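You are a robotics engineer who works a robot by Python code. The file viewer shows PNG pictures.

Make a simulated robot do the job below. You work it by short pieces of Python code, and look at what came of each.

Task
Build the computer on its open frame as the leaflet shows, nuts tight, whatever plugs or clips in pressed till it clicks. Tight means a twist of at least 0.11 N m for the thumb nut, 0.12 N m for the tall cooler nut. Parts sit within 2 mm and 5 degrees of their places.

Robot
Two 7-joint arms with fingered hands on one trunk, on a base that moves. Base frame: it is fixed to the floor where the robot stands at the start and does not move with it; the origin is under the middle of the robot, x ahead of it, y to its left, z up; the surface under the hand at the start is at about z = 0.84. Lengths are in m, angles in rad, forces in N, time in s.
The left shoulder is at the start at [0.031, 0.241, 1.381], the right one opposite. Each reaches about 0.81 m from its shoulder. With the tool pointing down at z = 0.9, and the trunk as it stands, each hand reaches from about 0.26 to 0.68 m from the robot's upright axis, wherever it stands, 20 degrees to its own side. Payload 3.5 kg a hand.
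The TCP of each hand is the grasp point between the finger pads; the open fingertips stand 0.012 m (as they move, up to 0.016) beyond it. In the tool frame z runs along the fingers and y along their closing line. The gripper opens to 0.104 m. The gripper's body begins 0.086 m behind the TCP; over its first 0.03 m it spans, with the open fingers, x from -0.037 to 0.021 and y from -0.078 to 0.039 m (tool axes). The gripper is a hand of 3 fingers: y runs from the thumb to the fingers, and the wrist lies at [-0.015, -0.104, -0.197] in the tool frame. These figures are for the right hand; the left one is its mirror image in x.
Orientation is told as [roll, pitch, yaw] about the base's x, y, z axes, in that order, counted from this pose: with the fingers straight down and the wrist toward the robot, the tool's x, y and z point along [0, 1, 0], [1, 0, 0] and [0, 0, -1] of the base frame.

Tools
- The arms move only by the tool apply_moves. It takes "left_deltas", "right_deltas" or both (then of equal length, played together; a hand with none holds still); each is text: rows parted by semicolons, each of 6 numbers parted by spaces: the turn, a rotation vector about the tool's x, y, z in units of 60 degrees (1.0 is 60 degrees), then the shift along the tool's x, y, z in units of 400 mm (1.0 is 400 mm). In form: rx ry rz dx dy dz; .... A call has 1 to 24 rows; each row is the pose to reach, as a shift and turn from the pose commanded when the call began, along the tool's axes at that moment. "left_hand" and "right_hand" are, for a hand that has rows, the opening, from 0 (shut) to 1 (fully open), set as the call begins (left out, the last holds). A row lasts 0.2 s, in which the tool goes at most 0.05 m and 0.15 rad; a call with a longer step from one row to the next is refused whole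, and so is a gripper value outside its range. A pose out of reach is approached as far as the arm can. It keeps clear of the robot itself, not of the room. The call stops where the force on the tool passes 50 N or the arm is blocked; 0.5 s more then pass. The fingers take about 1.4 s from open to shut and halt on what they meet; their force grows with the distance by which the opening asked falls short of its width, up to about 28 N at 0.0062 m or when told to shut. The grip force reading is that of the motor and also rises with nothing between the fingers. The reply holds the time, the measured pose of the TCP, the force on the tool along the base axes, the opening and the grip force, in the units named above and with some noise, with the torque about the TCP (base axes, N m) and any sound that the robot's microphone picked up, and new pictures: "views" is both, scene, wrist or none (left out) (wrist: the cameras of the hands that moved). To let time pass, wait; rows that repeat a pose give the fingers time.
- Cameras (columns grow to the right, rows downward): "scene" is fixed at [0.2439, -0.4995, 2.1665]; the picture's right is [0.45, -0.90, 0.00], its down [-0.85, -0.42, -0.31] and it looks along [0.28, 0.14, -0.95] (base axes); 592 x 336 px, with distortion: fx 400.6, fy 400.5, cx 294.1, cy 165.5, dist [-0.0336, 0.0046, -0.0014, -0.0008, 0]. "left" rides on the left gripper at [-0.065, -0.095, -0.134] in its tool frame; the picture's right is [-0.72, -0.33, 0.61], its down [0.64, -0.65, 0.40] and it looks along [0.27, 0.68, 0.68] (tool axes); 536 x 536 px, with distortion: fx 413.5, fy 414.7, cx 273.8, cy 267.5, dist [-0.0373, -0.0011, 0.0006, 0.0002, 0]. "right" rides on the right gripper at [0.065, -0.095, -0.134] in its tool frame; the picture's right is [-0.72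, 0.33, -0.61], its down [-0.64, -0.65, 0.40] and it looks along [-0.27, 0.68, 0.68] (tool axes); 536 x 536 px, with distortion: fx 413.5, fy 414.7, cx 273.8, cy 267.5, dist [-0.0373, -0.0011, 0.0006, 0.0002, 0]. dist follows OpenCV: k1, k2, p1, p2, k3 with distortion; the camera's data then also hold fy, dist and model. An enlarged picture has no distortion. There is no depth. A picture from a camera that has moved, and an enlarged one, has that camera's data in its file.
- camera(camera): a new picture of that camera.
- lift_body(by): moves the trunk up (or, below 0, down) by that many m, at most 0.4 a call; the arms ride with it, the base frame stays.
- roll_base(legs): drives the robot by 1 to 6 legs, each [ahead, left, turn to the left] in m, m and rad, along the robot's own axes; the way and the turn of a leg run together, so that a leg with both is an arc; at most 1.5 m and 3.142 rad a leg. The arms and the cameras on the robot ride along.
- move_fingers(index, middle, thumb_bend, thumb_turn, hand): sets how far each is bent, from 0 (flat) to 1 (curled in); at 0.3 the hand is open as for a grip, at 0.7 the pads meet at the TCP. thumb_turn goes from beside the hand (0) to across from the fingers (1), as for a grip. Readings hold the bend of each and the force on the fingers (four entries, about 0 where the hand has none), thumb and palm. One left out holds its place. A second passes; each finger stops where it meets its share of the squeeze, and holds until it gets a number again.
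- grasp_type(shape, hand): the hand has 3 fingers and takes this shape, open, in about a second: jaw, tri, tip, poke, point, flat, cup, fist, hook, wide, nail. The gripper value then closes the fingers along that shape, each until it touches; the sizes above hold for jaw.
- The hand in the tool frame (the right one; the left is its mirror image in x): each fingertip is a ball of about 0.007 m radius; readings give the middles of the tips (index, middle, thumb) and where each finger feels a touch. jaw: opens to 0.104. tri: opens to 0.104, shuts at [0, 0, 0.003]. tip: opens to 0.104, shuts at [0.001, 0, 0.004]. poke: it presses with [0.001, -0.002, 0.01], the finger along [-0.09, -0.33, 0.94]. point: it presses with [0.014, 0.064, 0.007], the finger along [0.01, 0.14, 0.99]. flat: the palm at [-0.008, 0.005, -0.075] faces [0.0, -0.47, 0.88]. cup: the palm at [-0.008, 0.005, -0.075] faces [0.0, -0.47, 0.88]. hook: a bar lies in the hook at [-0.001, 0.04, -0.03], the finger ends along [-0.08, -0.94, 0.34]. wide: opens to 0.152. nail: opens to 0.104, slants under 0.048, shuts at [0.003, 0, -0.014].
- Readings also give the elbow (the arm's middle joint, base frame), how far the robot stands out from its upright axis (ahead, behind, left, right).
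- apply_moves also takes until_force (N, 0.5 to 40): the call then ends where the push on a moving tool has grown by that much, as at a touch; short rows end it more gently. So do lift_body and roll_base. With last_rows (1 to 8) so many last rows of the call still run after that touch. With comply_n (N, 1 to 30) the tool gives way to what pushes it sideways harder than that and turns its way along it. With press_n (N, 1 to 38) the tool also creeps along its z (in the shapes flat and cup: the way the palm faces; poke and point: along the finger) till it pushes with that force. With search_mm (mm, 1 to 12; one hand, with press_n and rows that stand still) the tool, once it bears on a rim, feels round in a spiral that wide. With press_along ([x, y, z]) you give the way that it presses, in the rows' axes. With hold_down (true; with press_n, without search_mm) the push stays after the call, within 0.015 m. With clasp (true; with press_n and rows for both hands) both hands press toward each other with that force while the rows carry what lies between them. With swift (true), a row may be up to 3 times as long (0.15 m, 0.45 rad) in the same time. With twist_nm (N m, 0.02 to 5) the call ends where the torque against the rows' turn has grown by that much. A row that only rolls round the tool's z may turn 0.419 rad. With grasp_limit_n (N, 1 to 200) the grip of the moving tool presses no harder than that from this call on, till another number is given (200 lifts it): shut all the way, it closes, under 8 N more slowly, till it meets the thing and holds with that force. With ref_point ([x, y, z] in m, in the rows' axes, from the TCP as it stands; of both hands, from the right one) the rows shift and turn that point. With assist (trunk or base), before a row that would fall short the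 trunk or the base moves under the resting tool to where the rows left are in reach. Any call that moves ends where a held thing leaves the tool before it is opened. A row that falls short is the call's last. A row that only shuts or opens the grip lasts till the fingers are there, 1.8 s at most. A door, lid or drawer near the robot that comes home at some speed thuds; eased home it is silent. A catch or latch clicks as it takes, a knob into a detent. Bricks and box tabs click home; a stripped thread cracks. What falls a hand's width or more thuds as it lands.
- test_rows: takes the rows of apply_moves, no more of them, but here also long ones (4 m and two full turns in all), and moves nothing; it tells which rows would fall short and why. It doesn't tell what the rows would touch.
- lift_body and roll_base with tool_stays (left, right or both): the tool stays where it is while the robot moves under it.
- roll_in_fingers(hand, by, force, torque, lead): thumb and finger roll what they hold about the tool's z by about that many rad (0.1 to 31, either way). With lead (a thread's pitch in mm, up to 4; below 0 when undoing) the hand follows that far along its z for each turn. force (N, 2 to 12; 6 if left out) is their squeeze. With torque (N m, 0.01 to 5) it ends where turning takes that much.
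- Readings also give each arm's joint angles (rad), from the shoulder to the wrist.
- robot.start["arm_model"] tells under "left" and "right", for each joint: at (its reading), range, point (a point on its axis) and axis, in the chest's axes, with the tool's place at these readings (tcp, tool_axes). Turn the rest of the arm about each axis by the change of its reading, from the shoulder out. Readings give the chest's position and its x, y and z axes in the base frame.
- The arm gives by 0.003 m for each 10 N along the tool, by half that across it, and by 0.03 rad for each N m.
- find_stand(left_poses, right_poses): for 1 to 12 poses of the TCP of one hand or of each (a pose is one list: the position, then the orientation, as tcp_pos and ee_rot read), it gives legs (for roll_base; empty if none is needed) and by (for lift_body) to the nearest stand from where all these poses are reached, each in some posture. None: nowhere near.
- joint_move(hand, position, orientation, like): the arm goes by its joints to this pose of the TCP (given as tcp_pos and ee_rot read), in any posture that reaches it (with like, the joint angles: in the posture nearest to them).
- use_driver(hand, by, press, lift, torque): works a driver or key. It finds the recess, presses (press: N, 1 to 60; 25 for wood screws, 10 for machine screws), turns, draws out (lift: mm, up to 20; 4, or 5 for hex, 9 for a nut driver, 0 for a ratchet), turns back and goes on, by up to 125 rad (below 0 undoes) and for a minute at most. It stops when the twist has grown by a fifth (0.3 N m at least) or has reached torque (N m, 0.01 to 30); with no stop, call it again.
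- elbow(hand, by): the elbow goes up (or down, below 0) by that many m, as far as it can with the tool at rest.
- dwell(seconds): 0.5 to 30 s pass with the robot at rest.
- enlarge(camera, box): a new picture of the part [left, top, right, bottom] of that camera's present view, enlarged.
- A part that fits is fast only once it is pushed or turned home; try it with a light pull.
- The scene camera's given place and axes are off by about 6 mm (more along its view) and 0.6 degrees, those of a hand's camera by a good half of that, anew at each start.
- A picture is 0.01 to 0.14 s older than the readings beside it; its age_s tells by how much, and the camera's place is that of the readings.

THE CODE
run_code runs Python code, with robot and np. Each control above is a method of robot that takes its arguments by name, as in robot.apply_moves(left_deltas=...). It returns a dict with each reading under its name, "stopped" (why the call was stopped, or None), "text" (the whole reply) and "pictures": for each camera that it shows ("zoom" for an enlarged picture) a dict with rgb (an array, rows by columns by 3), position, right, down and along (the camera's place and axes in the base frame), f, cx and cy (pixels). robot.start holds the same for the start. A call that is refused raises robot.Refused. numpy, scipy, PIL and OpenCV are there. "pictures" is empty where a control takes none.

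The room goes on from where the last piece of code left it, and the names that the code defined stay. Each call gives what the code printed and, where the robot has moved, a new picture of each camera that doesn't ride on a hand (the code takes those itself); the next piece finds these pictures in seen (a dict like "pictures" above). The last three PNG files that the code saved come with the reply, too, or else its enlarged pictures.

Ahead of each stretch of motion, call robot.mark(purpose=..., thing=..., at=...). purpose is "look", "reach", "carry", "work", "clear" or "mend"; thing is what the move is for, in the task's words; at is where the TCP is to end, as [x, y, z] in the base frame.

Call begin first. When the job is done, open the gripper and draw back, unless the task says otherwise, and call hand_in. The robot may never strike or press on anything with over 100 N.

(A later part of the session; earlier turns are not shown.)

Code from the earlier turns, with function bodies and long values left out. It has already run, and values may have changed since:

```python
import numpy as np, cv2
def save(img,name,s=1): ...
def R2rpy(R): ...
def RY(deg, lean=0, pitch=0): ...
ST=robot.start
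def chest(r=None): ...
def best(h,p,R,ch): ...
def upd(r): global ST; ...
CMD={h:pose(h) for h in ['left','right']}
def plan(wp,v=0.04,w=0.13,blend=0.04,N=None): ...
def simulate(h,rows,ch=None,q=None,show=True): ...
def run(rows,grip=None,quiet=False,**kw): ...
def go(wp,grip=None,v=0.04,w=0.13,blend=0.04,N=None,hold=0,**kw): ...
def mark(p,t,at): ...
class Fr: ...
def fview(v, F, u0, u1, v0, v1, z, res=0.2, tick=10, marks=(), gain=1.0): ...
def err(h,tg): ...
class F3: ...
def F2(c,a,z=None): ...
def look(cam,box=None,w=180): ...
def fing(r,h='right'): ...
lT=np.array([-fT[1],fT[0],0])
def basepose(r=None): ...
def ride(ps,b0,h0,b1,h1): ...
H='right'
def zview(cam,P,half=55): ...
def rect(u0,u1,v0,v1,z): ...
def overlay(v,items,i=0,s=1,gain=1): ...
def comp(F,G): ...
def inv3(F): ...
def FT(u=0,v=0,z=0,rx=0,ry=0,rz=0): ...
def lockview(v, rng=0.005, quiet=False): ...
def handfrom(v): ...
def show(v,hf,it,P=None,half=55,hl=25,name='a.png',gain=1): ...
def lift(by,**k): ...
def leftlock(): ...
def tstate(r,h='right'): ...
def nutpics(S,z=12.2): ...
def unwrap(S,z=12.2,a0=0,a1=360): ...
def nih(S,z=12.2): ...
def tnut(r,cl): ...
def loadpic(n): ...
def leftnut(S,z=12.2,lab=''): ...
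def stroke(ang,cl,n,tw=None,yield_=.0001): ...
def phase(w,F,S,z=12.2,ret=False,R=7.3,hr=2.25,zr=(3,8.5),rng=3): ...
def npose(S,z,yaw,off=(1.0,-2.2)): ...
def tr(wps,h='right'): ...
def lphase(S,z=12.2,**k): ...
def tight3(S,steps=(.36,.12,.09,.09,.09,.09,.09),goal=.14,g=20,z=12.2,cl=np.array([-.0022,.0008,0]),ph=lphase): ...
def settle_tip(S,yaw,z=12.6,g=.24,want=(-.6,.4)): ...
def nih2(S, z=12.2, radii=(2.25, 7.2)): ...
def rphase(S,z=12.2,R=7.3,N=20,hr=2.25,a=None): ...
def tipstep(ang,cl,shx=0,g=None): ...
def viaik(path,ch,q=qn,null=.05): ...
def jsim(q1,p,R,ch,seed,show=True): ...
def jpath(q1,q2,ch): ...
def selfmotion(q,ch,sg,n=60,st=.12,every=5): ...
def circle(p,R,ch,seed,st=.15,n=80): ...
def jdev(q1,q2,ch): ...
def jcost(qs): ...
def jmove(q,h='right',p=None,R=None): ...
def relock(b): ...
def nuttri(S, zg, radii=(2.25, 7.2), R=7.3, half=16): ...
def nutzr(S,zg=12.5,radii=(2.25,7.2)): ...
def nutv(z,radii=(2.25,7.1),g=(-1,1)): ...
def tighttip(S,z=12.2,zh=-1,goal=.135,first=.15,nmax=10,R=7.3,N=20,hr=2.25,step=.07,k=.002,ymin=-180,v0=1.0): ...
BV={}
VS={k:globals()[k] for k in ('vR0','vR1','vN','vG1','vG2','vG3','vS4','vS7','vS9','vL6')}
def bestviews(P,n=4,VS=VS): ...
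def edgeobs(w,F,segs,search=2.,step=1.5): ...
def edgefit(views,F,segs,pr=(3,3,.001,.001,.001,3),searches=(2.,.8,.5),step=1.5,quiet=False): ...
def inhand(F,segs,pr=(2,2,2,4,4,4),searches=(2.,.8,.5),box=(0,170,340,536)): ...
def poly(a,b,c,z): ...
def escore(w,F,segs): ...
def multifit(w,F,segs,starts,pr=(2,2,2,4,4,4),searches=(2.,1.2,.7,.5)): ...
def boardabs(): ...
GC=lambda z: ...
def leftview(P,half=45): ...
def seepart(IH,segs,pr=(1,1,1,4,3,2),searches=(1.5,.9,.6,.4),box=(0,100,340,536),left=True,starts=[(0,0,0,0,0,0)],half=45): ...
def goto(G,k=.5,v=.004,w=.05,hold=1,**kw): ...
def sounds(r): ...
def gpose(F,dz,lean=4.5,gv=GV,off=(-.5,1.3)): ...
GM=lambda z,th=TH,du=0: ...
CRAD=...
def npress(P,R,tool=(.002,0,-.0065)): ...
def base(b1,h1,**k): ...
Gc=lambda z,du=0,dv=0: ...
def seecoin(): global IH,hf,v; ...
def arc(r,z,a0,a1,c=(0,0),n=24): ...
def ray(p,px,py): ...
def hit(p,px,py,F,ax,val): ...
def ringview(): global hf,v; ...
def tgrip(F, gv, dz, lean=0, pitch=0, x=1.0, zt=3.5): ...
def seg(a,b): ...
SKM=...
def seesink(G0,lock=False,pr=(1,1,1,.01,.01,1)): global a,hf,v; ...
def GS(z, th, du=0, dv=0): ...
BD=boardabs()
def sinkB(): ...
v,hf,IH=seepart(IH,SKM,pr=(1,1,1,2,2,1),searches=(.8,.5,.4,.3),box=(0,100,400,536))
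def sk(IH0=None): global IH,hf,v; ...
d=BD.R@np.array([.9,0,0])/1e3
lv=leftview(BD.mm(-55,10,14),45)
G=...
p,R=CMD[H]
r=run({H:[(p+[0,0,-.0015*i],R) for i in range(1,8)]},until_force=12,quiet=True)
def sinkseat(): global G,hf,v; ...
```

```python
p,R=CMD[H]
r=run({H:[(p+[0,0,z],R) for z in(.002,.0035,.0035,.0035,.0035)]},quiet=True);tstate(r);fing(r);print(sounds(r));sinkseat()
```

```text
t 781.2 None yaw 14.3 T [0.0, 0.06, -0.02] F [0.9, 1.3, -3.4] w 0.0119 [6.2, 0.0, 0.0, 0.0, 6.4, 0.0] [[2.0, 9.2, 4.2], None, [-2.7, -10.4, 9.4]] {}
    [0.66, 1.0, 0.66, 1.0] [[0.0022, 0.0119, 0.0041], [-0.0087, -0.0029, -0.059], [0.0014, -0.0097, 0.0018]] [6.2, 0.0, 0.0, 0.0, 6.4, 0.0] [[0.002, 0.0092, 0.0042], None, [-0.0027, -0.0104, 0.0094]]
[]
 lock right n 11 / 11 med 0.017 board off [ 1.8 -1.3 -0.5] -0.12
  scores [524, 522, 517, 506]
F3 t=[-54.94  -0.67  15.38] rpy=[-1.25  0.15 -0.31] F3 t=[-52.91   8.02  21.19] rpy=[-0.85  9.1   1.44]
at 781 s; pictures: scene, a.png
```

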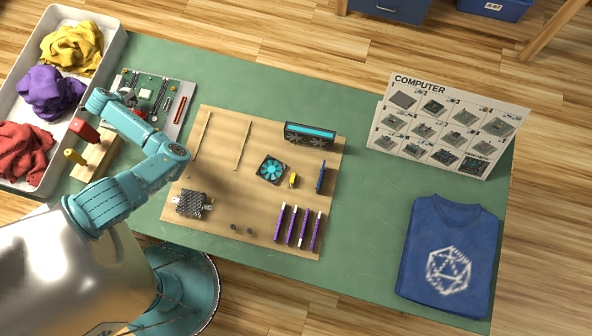

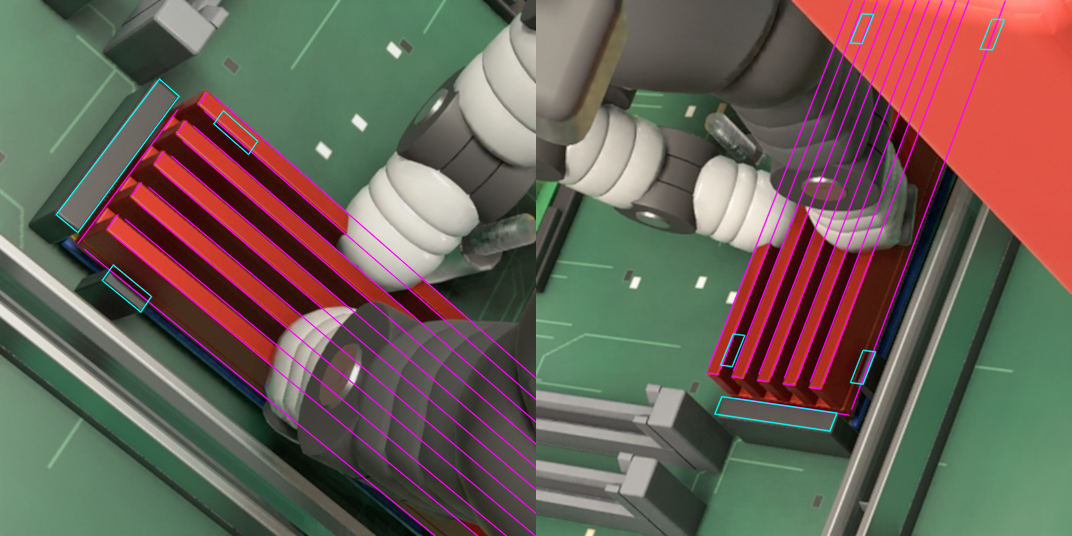

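```python
FR=F2([.444,-.355,.877],12)
print(bestviews(FR.t,6))
save(np.hstack([fview(VS[k],FR,-85,85,-140,25,0,res=.25,gain=1.3) for k in('vR1','vK1')]),'a.png')
w,F=BV['vB3'];w2,F2_=BV['vB1']
save(np.hstack([fview(w,F,-50,110,35,75,z,res=.13,gain=1.4,tick=5) for z in(7,16)]+[fview(w2,F2_,-50,110,35,75,z,res=.13,gain=1.4,tick=5) for z in(7,16)]),'b.png')
print([(k,np.round(F.inv(w.pose()[0])*1e3)) for k,(w,F) in BV.items()])
```

```text
[(np.float64(6.7), 'vK1', [0.02, 0.17, 0.2]), (np.float64(6.4), 'vG3', [-0.18, 0.0, 0.21]), (np.float64(5.1), 'vR1', [-0.08, 0.12, 0.36]), (np.float64(4.3), 'vR0', [-0.13, 0.16, 0.36]), (np.float64(3.0), 'vL6', [-0.1, 0.64, 0.39]), (np.float64(1.9), 'vS9', [-0.19, -0.14, 1.28])]
[('vB1', array([-94., -57., 224.])), ('vB2', array([-439.,  234.,  399.])), ('vB3', array([-124.,   62.,  185.])), ('vB4', array([-111., -167.,  163.]))]
at 781 s; pictures: a.png, b.png
```

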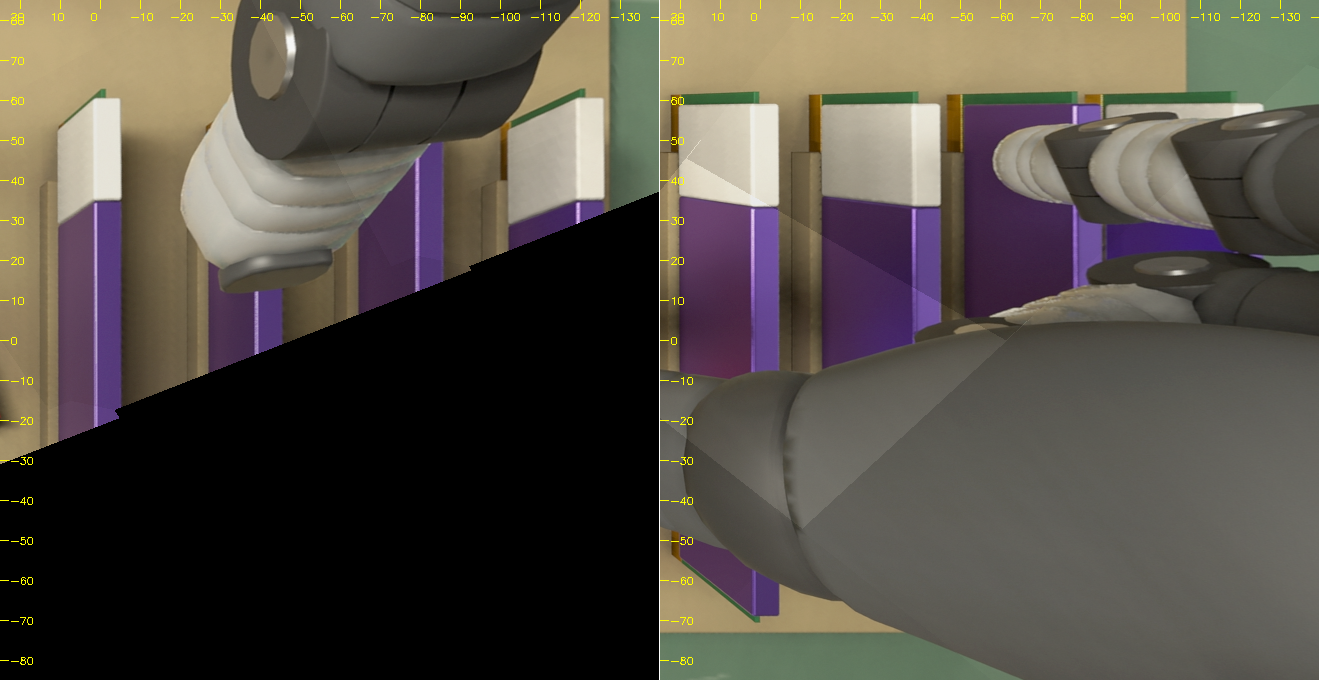

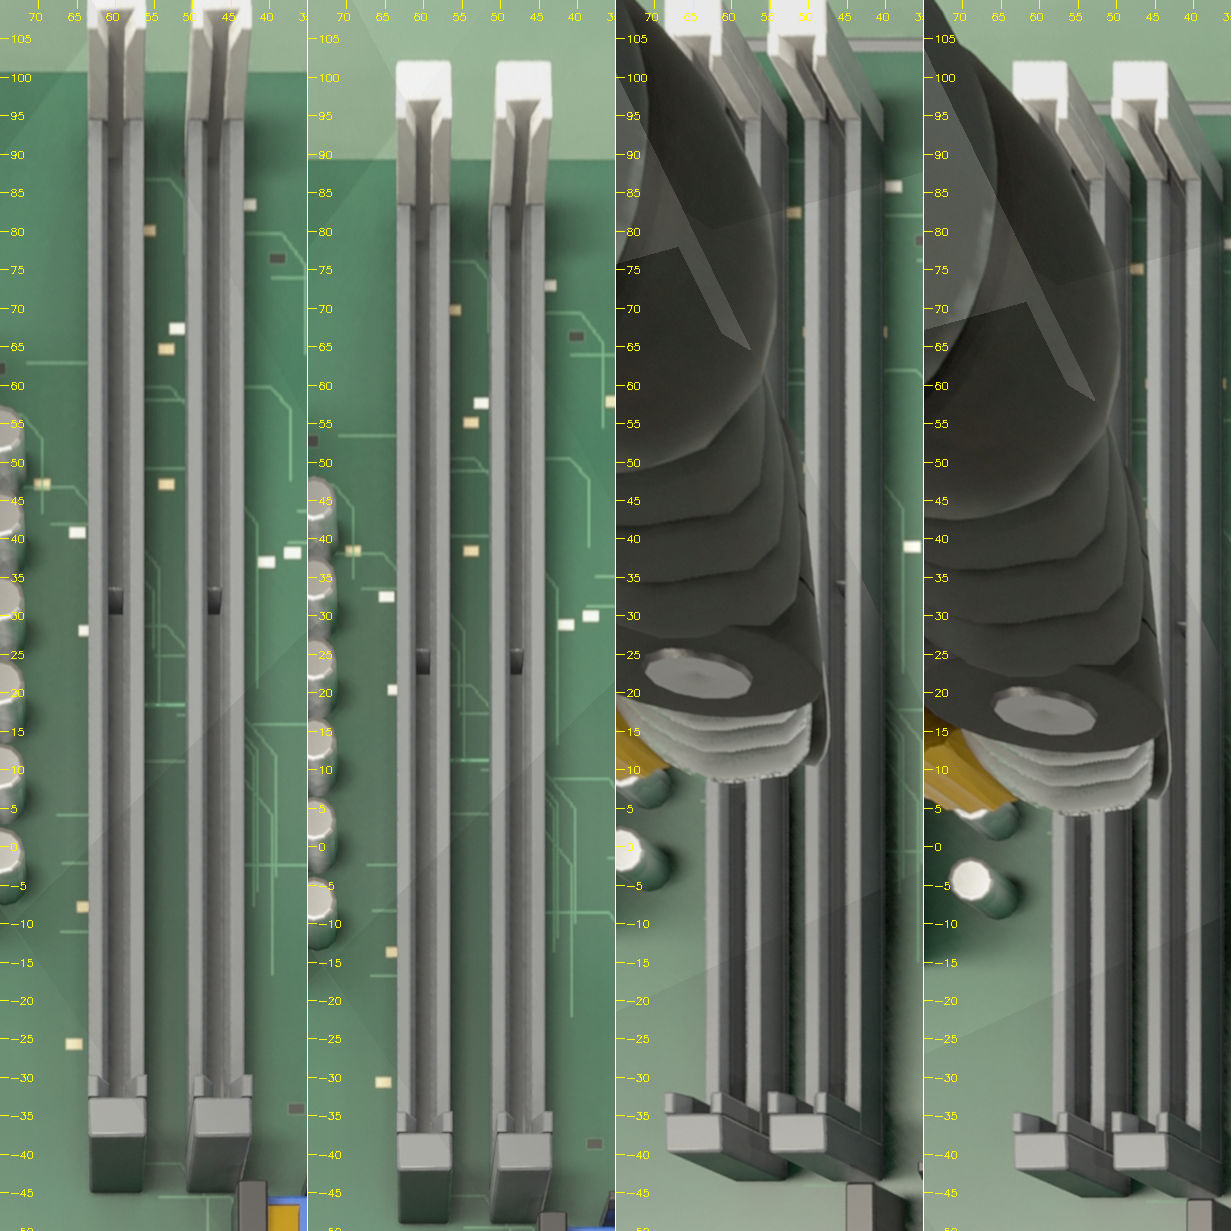

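```python
RAMT=[rect(-63.8,63.8,-3.5,3.5,0),seg((38.3,-3.5,0),(38.3,3.5,0))]
RM=[]
for i in range(4):
    F=comp(FR,FT(-4.6,-1.5-40*i,0,rz=180 if i==2 else 0))
    G=multifit([VS['vK1'],VS['vR1'],VS['vG3']],F,RAMT,[(0,0,0,0,0,0),(0,-1,0,0,0,0),(0,1,0,0,0,0),(1,0,0,0,0,0)],(1.5,1.5,1,.01,.01,.4),(1.2,.8,.5));RM.append(G);print(G,comp(inv3(FR),G).t*1e3)
def side(F,vv): return comp(F,F3(np.array([0,vv/1e3,0]),np.array([[0,1,0],[0,0,1],[1,0,0.]])))
o=[fview(VS['vK1'],side(RM[0],vv),-36,4,-10,72,0,res=.07,gain=1.4,tick=5) for vv in(3.5,.7)]
save(np.vstack(o),'a.png')
save(fview(VS['vK1'],RM[0],30,72,-50,30,0,res=.07,gain=1.4,tick=5,marks=[(0,0,63.8,3.5),(0,0,66.67,.7)]),'b.png')
```

```text
scores [244, 240, 239, 237]
F3 t=[ 441.64 -357.81  875.68] rpy=[-0.    0.   12.09] [-2.8966 -2.2606 -1.3202]
  scores [196, 195, 195, 194]
F3 t=[ 448.91 -397.16  876.24] rpy=[-0.  0. 12.] [ -3.967  -42.2592  -0.7631]
  scores [200, 198, 196, 192]
F3 t=[ 456.87 -437.09  875.9 ] rpy=[  -0.      0.   -167.86] [ -4.4773 -82.977   -1.0986]
  scores [125, 125, 114, 39]
F3 t=[ 465.21 -474.86  878.45] rpy=[ 0.   -0.   12.16] [  -4.1736 -121.6476    1.452 ]
at 781 s; pictures: a.png, b.png
```

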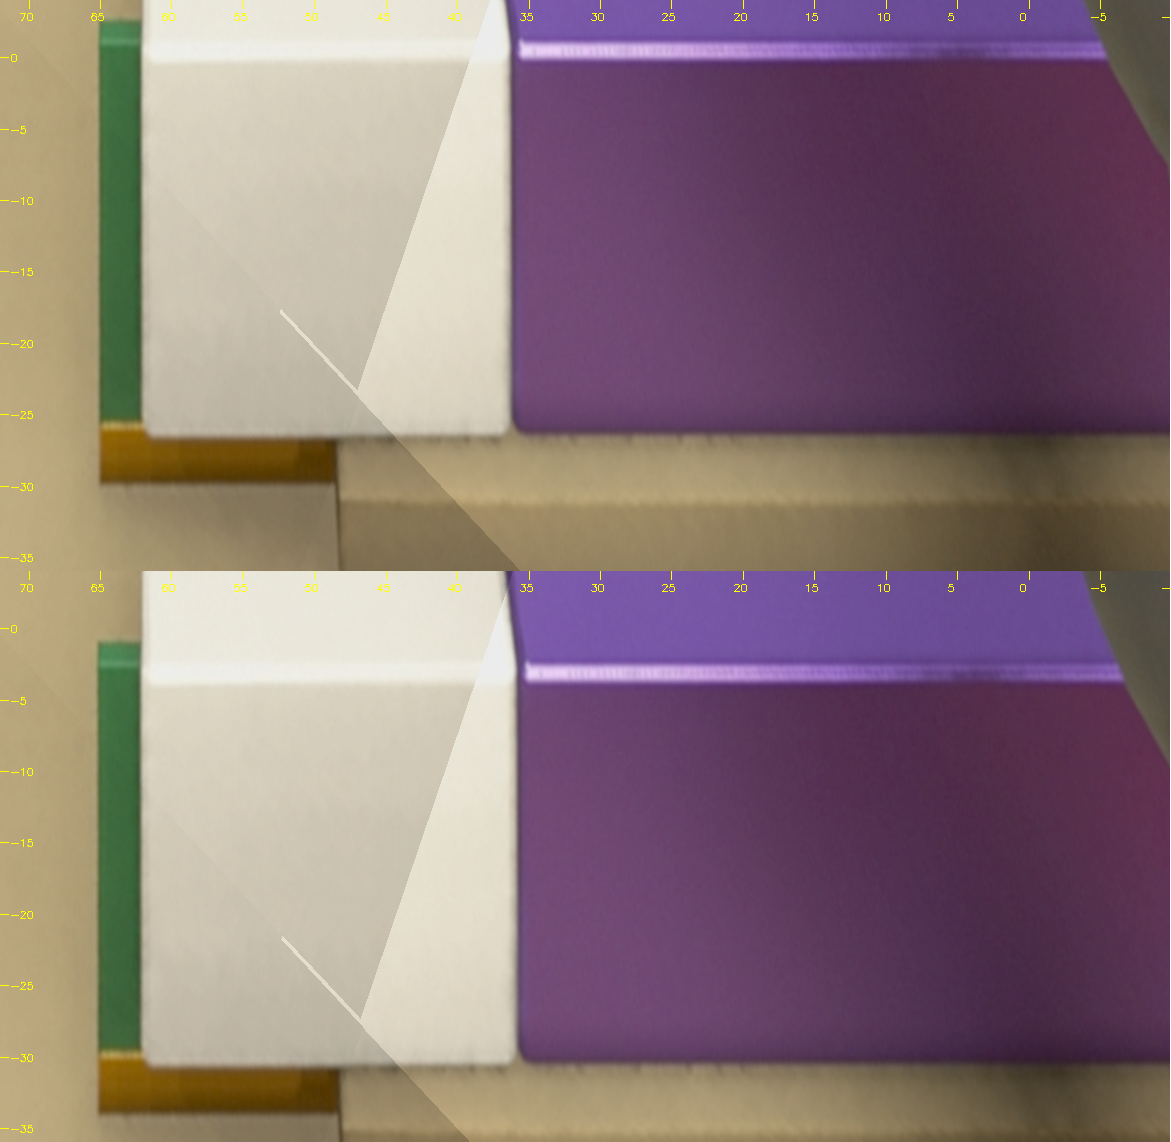

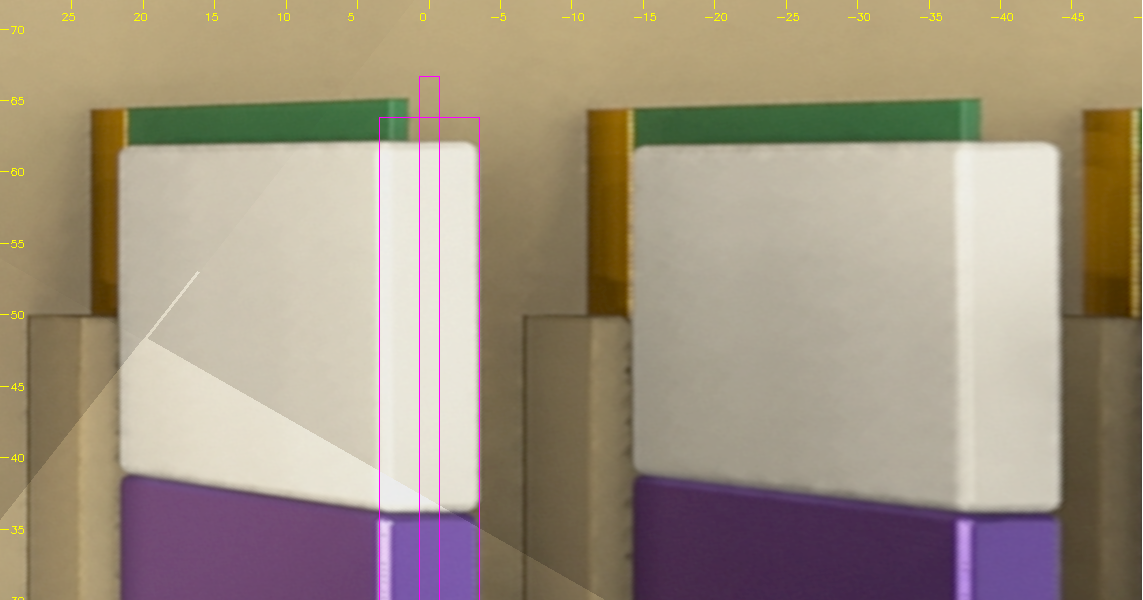

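```python
RM=[F2(comp(FR,FT(-4.4,-1.2-40*i,0)).t,12.1+(180 if i==2 else 0),.8788) for i in range(4)]
def jgrip(F,depth,du=0,lean=0,pitch=0):
    # jaw across the stick; hand yaw = stick yaw+90
    R=RY((F.a+90+180)%360-180,lean,pitch);return (F.mm(du,0,-depth)-R@np.array([-1.2,0,3.3])/1e3,R)
SLV=[60,47,-55,-68]
SL=lambda i,z:comp(BD,FT(30,SLV[i],z))
q0=np.array(ST['right_joint angles']);ch=chest();b0,h0=basepose();p0,R0=CMD[H]
for dl,hd in((0,61.5),(0,55),(-.05,55),(-.1,55),(-.1,45),(-.15,50)):
    c2=ride(ch,b0,h0,b0+dl*lT,np.radians(hd));print(dl,hd)
    for i in range(4):
        P,R=jgrip(RM[i],8);y=np.degrees(R2rpy(R)[2]) if 'R2rpy' in globals() else 102
        path=[(p0,R0),(p0+[0,0,.06],R0),(np.array([.57,0,.97]),RY(60 if i!=2 else -10)),(P+[0,0,.07],R),(P,R)]
        print('  ',i,viaik(path,c2,q0))
for i in range(4):
    m,q,P=best(H,*jgrip(SL(i,34),8),ch);print(i,m,np.round(q,2))
```

```text
0 61.5
   0 (np.float64(0.0001), 0.04, 0.22, 0.013, 'red', array([-0.93,  0.37,  1.34,  1.08,  1.57, -1.76, -2.3 ]), array([ 0.25, -0.31,  1.15]))
   1 (np.float64(0.0001), 0.04, 0.22, 0.013, 'red', array([-0.93,  0.52,  1.34,  0.73,  1.57, -1.78, -2.49]), array([ 0.3 , -0.31,  1.17]))
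   2 (np.float64(0.0), 0.05, 0.37, 0.018, 'red', array([-0.71, -0.03,  1.43,  1.76,  0.18, -1.29,  1.15]), array([ 0.16, -0.24,  1.09]))
   3 (np.float64(0.055), -0.33, -0.33, 0.013, 'red', array([-1.  ,  0.84,  0.69,  0.12,  2.28, -1.78, -2.84]), array([ 0.38, -0.29,  1.2 ]))
0 55
   0 (np.float64(0.0001), 0.08, 0.26, 0.013, 'red', array([-0.89,  0.44,  1.24,  1.19,  1.58, -1.73, -2.2 ]), array([ 0.24, -0.33,  1.15]))
   1 (np.float64(0.0001), 0.07, 0.25, 0.013, 'red', array([-0.89,  0.56,  1.25,  0.91,  1.58, -1.76, -2.36]), array([ 0.27, -0.33,  1.16]))
   2 (np.float64(0.0), 0.07, 0.45, 0.018, 'red', array([-0.71,  0.05,  1.29,  1.82,  0.14, -1.35,  1.22]), array([ 0.15, -0.26,  1.09]))
   3 (np.float64(0.0369), -0.17, -0.12, 0.013, 'red', array([-1.06,  0.97,  0.13,  0.33,  2.8 , -1.63, -2.77]), array([ 0.36, -0.33,  1.21]))
-0.05 55
   0 (np.float64(0.0001), 0.04, 0.27, 0.013, 'red', array([-0.89,  0.33,  1.2 ,  1.45,  1.57, -1.68, -2.04]), array([ 0.22, -0.37,  1.14]))
   1 (np.float64(0.0001), 0.04, 0.26, 0.013, 'red', array([-0.89,  0.42,  1.23,  1.25,  1.59, -1.72, -2.16]), array([ 0.24, -0.38,  1.15]))
   2 (np.float64(0.0), 0.03, 0.4, 0.018, 'red', array([-0.75,  0.  ,  1.15,  1.98,  0.09, -1.43,  1.37]), array([ 0.14, -0.31,  1.09]))
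   3 (np.float64(0.0001), 0.04, 0.13, 0.013, 'red', array([-0.86,  0.71,  1.22,  0.58,  1.57, -1.77, -2.55]), array([ 0.33, -0.38,  1.17]))
-0.1 55
   0 (np.float64(0.0001), 0.03, 0.27, 0.013, 'red', array([-0.88,  0.25,  1.15,  1.66,  1.55, -1.63, -1.89]), array([ 0.21, -0.41,  1.13]))
   1 (np.float64(0.0001), 0.04, 0.27, 0.013, 'red', array([-0.89,  0.32,  1.19,  1.5 ,  1.57, -1.67, -2.  ]), array([ 0.22, -0.42,  1.14]))
   2 (np.float64(0.0008), 0.0, 0.36, 0.018, 'red', array([-0.79, -0.01,  1.  ,  2.12,  0.04, -1.53,  1.53]), array([ 0.14, -0.36,  1.1 ]))
   3 (np.float64(0.0001), 0.03, 0.26, 0.013, 'red', array([-0.89,  0.5 ,  1.24,  1.06,  1.59, -1.74, -2.27]), array([ 0.27, -0.43,  1.15]))
-0.1 45
   0 (np.float64(0.0), 0.21, 0.76, 0.013, 'red', array([ 0.32,  1.81, -1.77,  1.72,  0.42,  0.68,  0.14]), array([ 0.43, -0.43,  1.35]))
   1 (np.float64(0.0), 0.21, 0.77, 0.013, 'red', array([ 0.25,  1.78, -1.8 ,  1.58,  0.46,  0.83,  0.1 ]), array([ 0.43, -0.43,  1.34]))
   2 (np.float64(0.0001), 0.0, 0.31, 0.018, 'red', array([-0.85,  0.32,  0.7 ,  2.14,  0.09, -1.63,  1.79]), array([ 0.16, -0.43,  1.12]))
   3 (np.float64(0.0), 0.21, 0.67, 0.013, 'red', array([ 0.15,  1.65, -1.9 ,  1.19,  0.57,  1.16,  0.06]), array([ 0.44, -0.43,  1.3 ]))
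-0.15 50
   0 (np.float64(0.0013), -0.25, 0.21, 0.013, 'red', array([ 1.1 ,  1.97, -2.35,  1.87, -0.03,  0.51,  0.49]), array([ 0.41, -0.5 ,  1.34]))
   1 (np.float64(0.0013), -0.25, 0.16, 0.013, 'red', array([ 1.11,  1.98, -2.4 ,  1.73,  0.  ,  0.64,  0.42]), array([ 0.4 , -0.5 ,  1.34]))
   2 (np.float64(0.002), -0.25, 0.0, 0.018, 'red', array([ 1.44,  1.95, -2.57,  2.23,  0.52, -1.33,  3.  ]), array([ 0.41, -0.5 ,  1.3 ]))
   3 (np.float64(0.0013), -0.25, 0.0, 0.013, 'red', array([ 1.07,  1.87, -2.57,  1.41,  0.26,  0.94,  0.2 ]), array([ 0.43, -0.48,  1.33]))
0 0.33968742847353756 [ 0.79  0.55 -0.27  0.79  1.14 -1.15 -1.07]
1 0.3909426156719607 [ 0.75  0.58 -0.25  0.84  1.16 -1.16 -1.06]
2 0.6286476625002668 [ 0.47  0.77 -0.11  1.08  1.31 -1.21 -1.1 ]
3 0.6441748143112112 [ 0.43  0.79 -0.09  1.09  1.33 -1.21 -1.11]
at 781 s; pictures: none, as the robot has not moved
```

```python
mark('clear','M.2 heat sink',CMD[H][0]+[0,0,.05])
r=run({H:[CMD[H]]},grip={H:.235},grasp_limit_n=200,quiet=True);tstate(r);fing(r)
p0,R0=CMD[H];P,R=jgrip(RM[0],-55)
wps=[(p0+[0,0,.05],R0),(np.array([.60,.12,.945]),RY(35,0,5)),(np.array([.54,-.18,.945]),RY(85)),(P,R)]
rows=plan({H:wps},.045,.14,.04);q=simulate(H,rows[H]);tr(rows[H][:24]);_=simulate(H,[jgrip(RM[0],z) for z in(-30,-10,6)],q=q)
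```

```text
t 782.7 None yaw 14.4 T [-0.03, 0.0, -0.05] F [0.1, -0.3, 0.3] w 0.0246 [0.0, 0.0, 0.0, 0.0, 0.0, 0.0] [] {}
    [0.6, 0.95, 0.61, 1.0] [[-0.0002, 0.0192, 0.0044], [-0.0068, -0.0043, -0.05], [0.0005, -0.0201, 0.0036]] [0.0, 0.0, 0.0, 0.0, 0.0, 0.0] None
right rows 18 err 0.0000 margin 0.00 clear 0.016 red row 1 elbow [ 0.2351 -0.3309  1.2037] q [-1.15  0.35  1.31  1.26  1.82 -1.72 -2.18]
every row is in reach
right rows 3 err 0.0000 margin 0.05 clear 0.056 ram row 2 elbow [ 0.254  -0.3185  1.1746] q [-1.03  0.39  1.21  1.08  1.74 -1.65 -2.3 ]
at 783 s; pictures: scene
```

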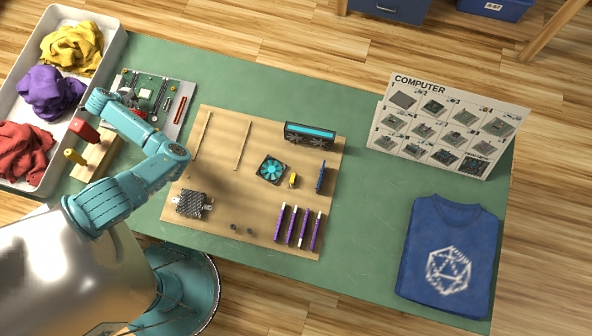

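```python
mark('reach','RAM stick',jgrip(RM[0],6)[0])
r=go({H:wps},v=.045,w=.14,blend=.04);print(sounds(r));err(H,CMD[H])
r=upd(robot.grasp_type(shape='jaw',hand=H));fing(r);print(r['right_joint angles'])
v=look(H,(0,0,536,536),130);VS['vA1']=v
RAMM=[rect(-63.7,63.7,-3.5,3.5,0)[i:i+2] for i in range(4)]+[seg((37.8,-3.5,0),(37.8,3.5,0))]
def ramside(s):
    return [seg((-63.7,s*3.5,-26.7),(63.7,s*3.5,-26.7)),seg((-63.7,s*3.5,0),(-63.7,s*3.5,-26.7)),seg((63.7,s*3.5,0),(63.7,s*3.5,-26.7)),seg((37.8,s*3.5,0),(37.8,s*3.5,-26.7)),seg((-66.67,s*.7,-2.4),(-66.67,s*.7,-33.6)),seg((66.67,s*.7,-2.4),(66.67,s*.7,-33.6)),seg((-66.67,s*.7,-33.6),(66.67,s*.7,-33.6))]
save(overlay(v,[(F,RAMM+ramside(-1)) for F in RM[:2]],s=2,gain=1.3),'a.png')
BD=boardabs();leftlock();w=leftview(BD.mm(-55,20,14),35);save(fview(w,BD,-75,-35,-10,55,16,res=.07,marks=[(-55,0,11,40)]),'b.png')
```

```text
t 786.8 stopped None {}
  right [ 0.4405 -0.3586  0.9361] [ -0.3   0.5 102.1] F [-0.4, -0.3, -0.3] T [-0.08, 0.03, 0.0] w 0.0243 g 0.0 el [0.232, -0.3248, 1.1894]
[]
  err right [ 1.2 -2.  -0.3 -6.1 -6.9  0.9]
    [0.31, 0.33, 0.34, 0.98] [[0.0052, 0.0573, 0.0033], [-0.011, 0.0565, 0.0044], [-0.0002, -0.0591, 0.0008]] [0.0, 0.0, 0.0, 0.0, 0.1, 0.1] None
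[-1.08, 0.332, 1.391, 1.271, 1.71, -1.794, -2.166]
  left says F3 t=[ 0.52 -0.24 -0.7 ] rpy=[-0.01  0.07  0.04] 17
 lock left n 17 / 17 med 0.032 board off [ 0.8 -0.4 -1.5] -0.04
at 788 s; pictures: scene, a.png, b.png
```

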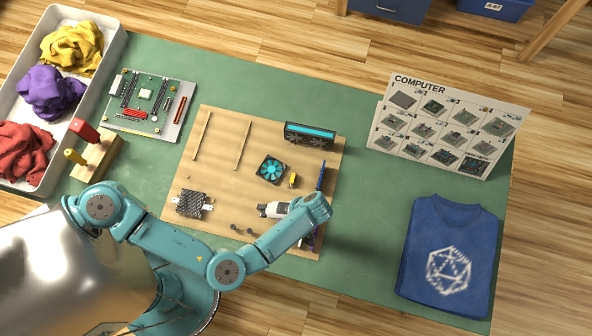

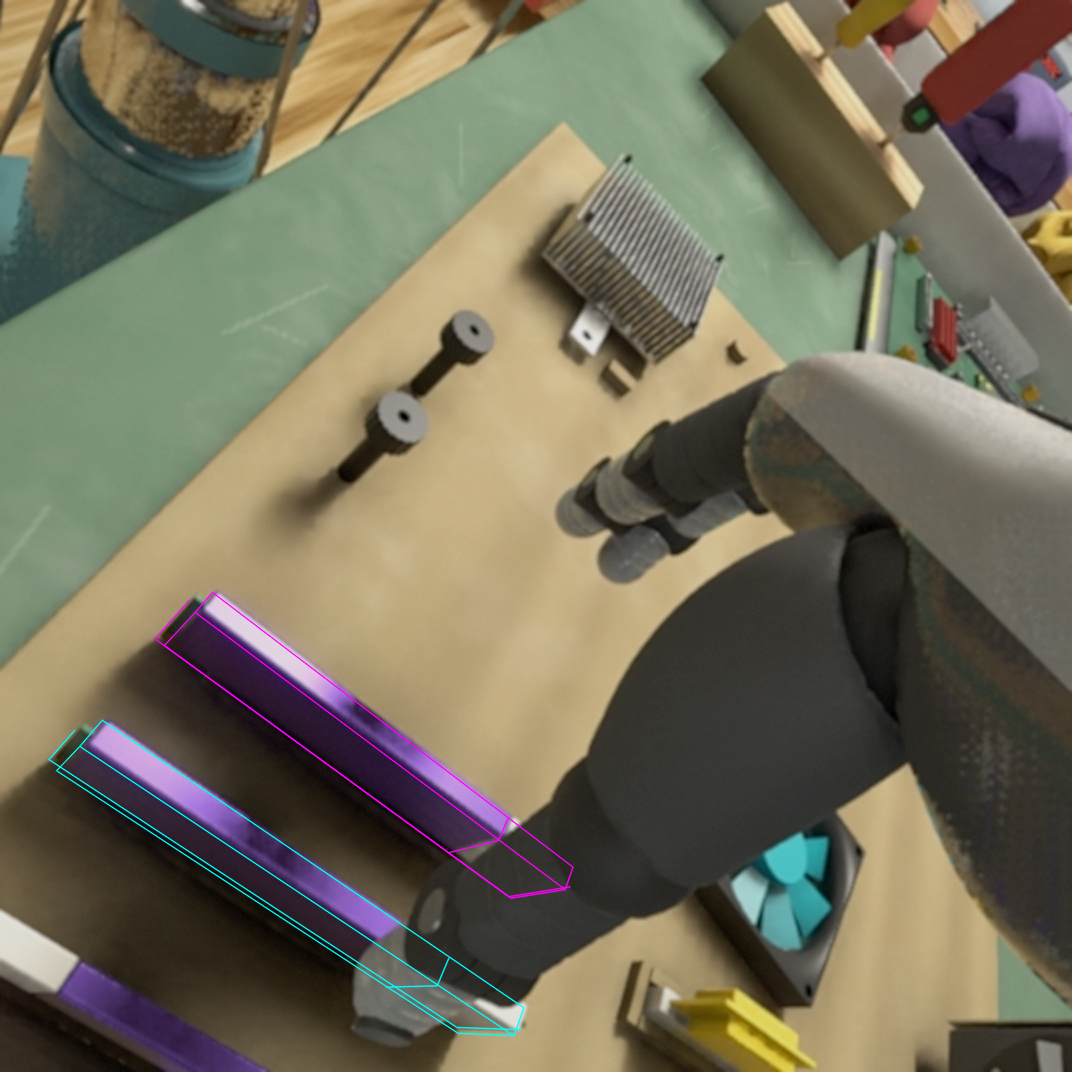

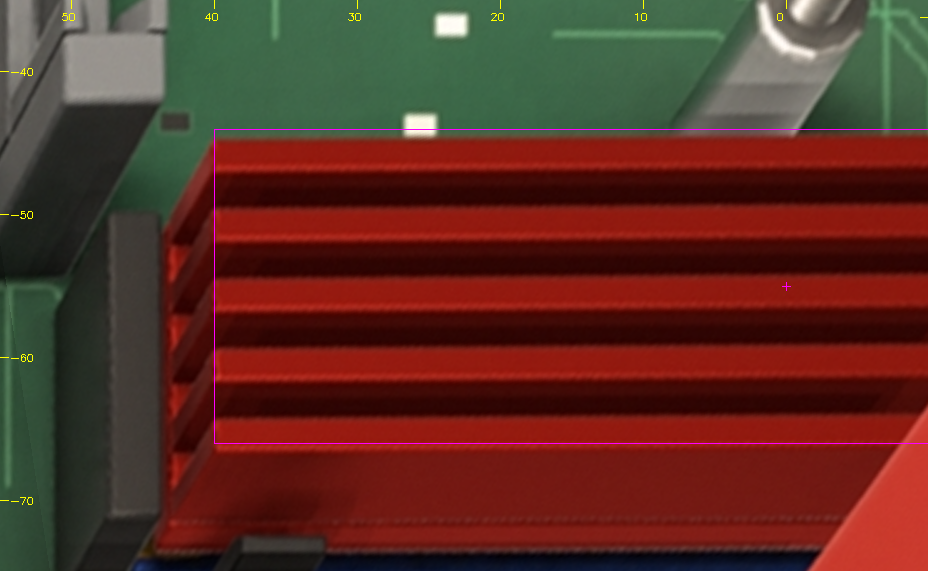

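```python
RS=lambda s:RAMM+ramside(s)[:6]
G=multifit([v],RM[0],RS(-1),[(du,dv,0,0,0,0) for du in(-1,0,1) for dv in(-1,0,1)],(1.5,1.5,.7,.01,.01,.5),(1.,.7,.5,.3));print(G,comp(inv3(RM[0]),G))
a=zview(H,G.mm(-30,0,-10),85);save(overlay(a,[(G,RS(-1))],s=2,gain=1.6),'a.png')
```

```text
scores [168, 142, 141, 132, 131, 115, 113, 113, 108]
F3 t=[ 438.4  -354.89  876.41] rpy=[ 0.    0.   12.09] F3 t=[-1.05  2.47 -2.39] rpy=[ 0.    0.   -0.01]
at 788 s; pictures: a.png
```

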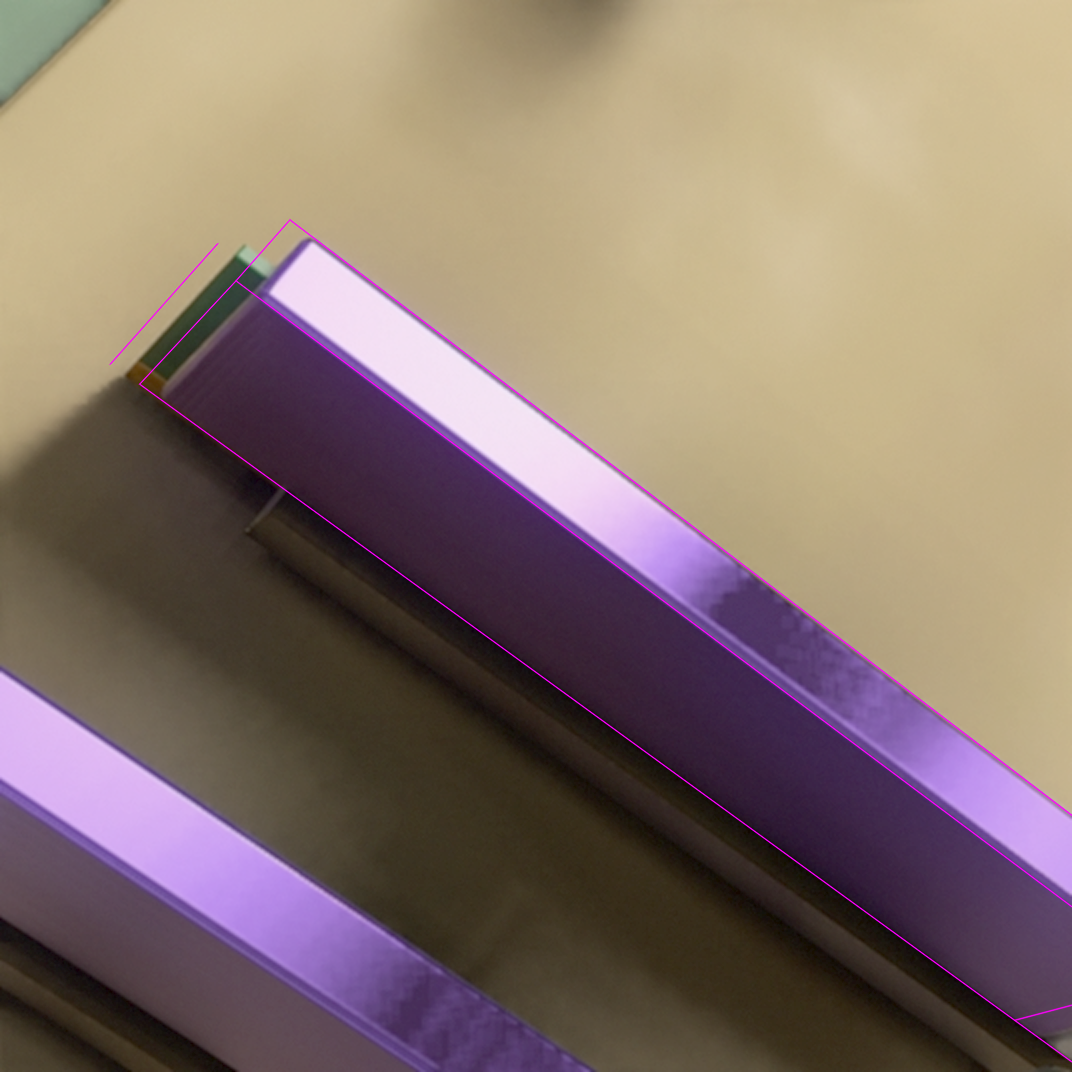

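```python
G=multifit([v],comp(RM[0],FT(2,1.8,-1.2)),RS(-1),[(du,dv,dz,0,0,0) for du in(-1,0,1) for dv,dz in((-.6,1.2),(0,0),(.6,-1.2))],(1.5,1.5,1,.01,.01,.5),(1.,.7,.5,.3));print(G,comp(inv3(RM[0]),G))
Gk=multifit([VS['vK1']],comp(RM[0],FT(0,0,-1)),RS(1),[(du,dv,dz,0,0,0) for du in(-1,0,1) for dv,dz in((1,1.2),(0,0),(-1,-1.2))],(1.5,1.5,1,.01,.01,.5),(1.,.7,.5,.3));print(Gk,comp(inv3(RM[0]),Gk))
a=zview(H,G.mm(0,0,-10),125);save(overlay(a,[(G,RS(-1))],s=2,gain=1.6),'a.png')
```

```text
scores [212, 211, 208, 202, 190, 190, 183, 182, 131]
F3 t=[ 439.83 -354.03  875.33] rpy=[ 0.    0.   12.08] F3 t=[ 0.53  3.02 -3.47] rpy=[ 0.    0.   -0.02]
  scores [215, 207, 195, 193, 192, 192, 180, 180, 177]
F3 t=[ 440.21 -358.43  875.41] rpy=[-0.   -0.   12.19] F3 t=[-0.03 -1.37 -3.39] rpy=[-0.   -0.    0.09]
at 788 s; pictures: a.png
```

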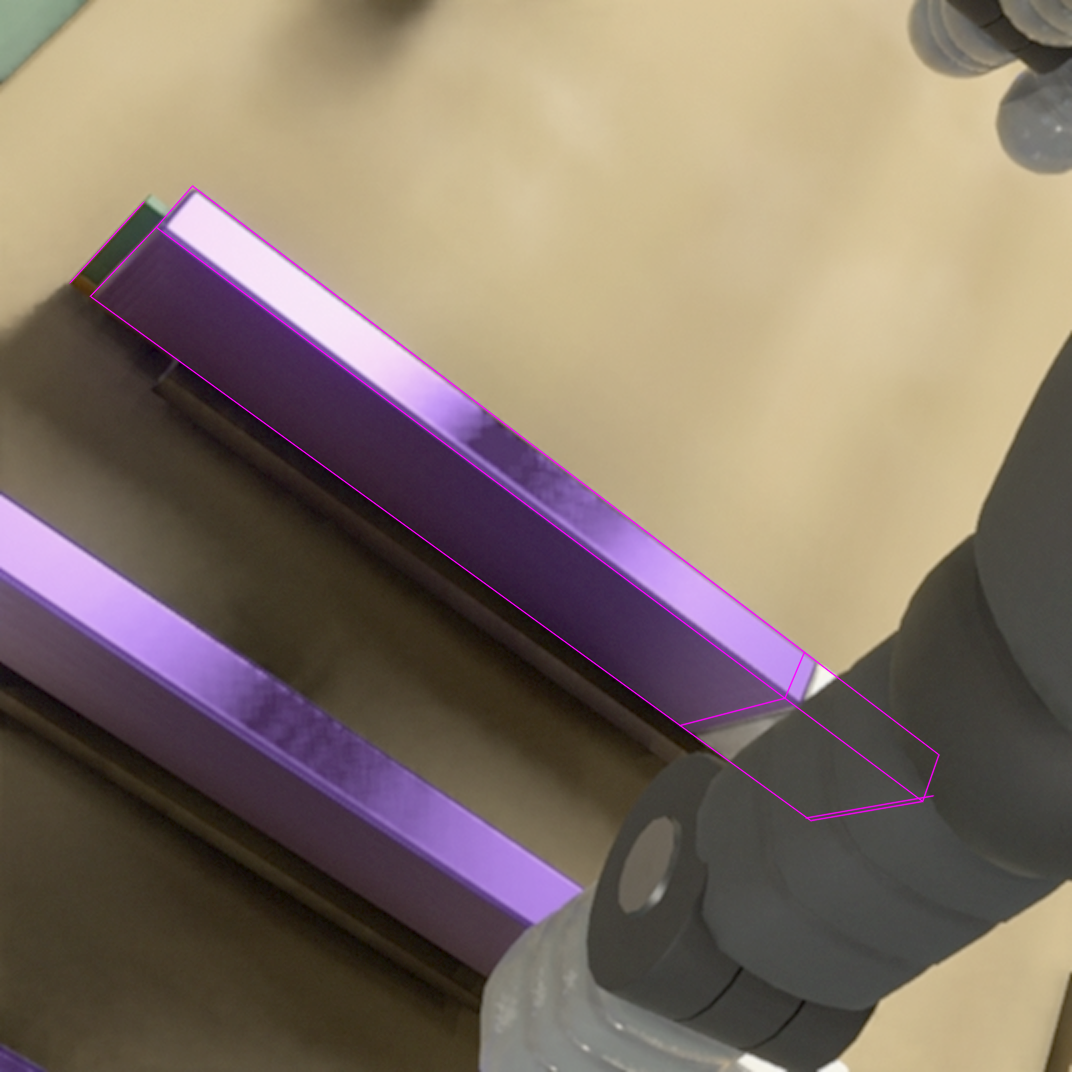

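```python
G=comp(RM[0],FT(.3,1.37,0))
o=[fview(VS['vK1'],side(G,vv),-36,4,30,72,0,res=.06,gain=1.4,tick=2) for vv in(3.5,.7)]
o2=[fview(v,side(G,vv),-36,4,-72,-30,0,res=.06,gain=2,tick=2) for vv in(-3.5,-.7)]
save(np.vstack([np.hstack(o),np.hstack(o2)]),'a.png')
save(np.hstack([fview(v,G,-70,45,-10,10,0,res=.1,gain=1.4,tick=5),fview(VS['vK1'],G,-45,70,-10,10,0,res=.1,gain=1.4,tick=5)]),'b.png')
```

```text
at 788 s; pictures: a.png, b.png
```

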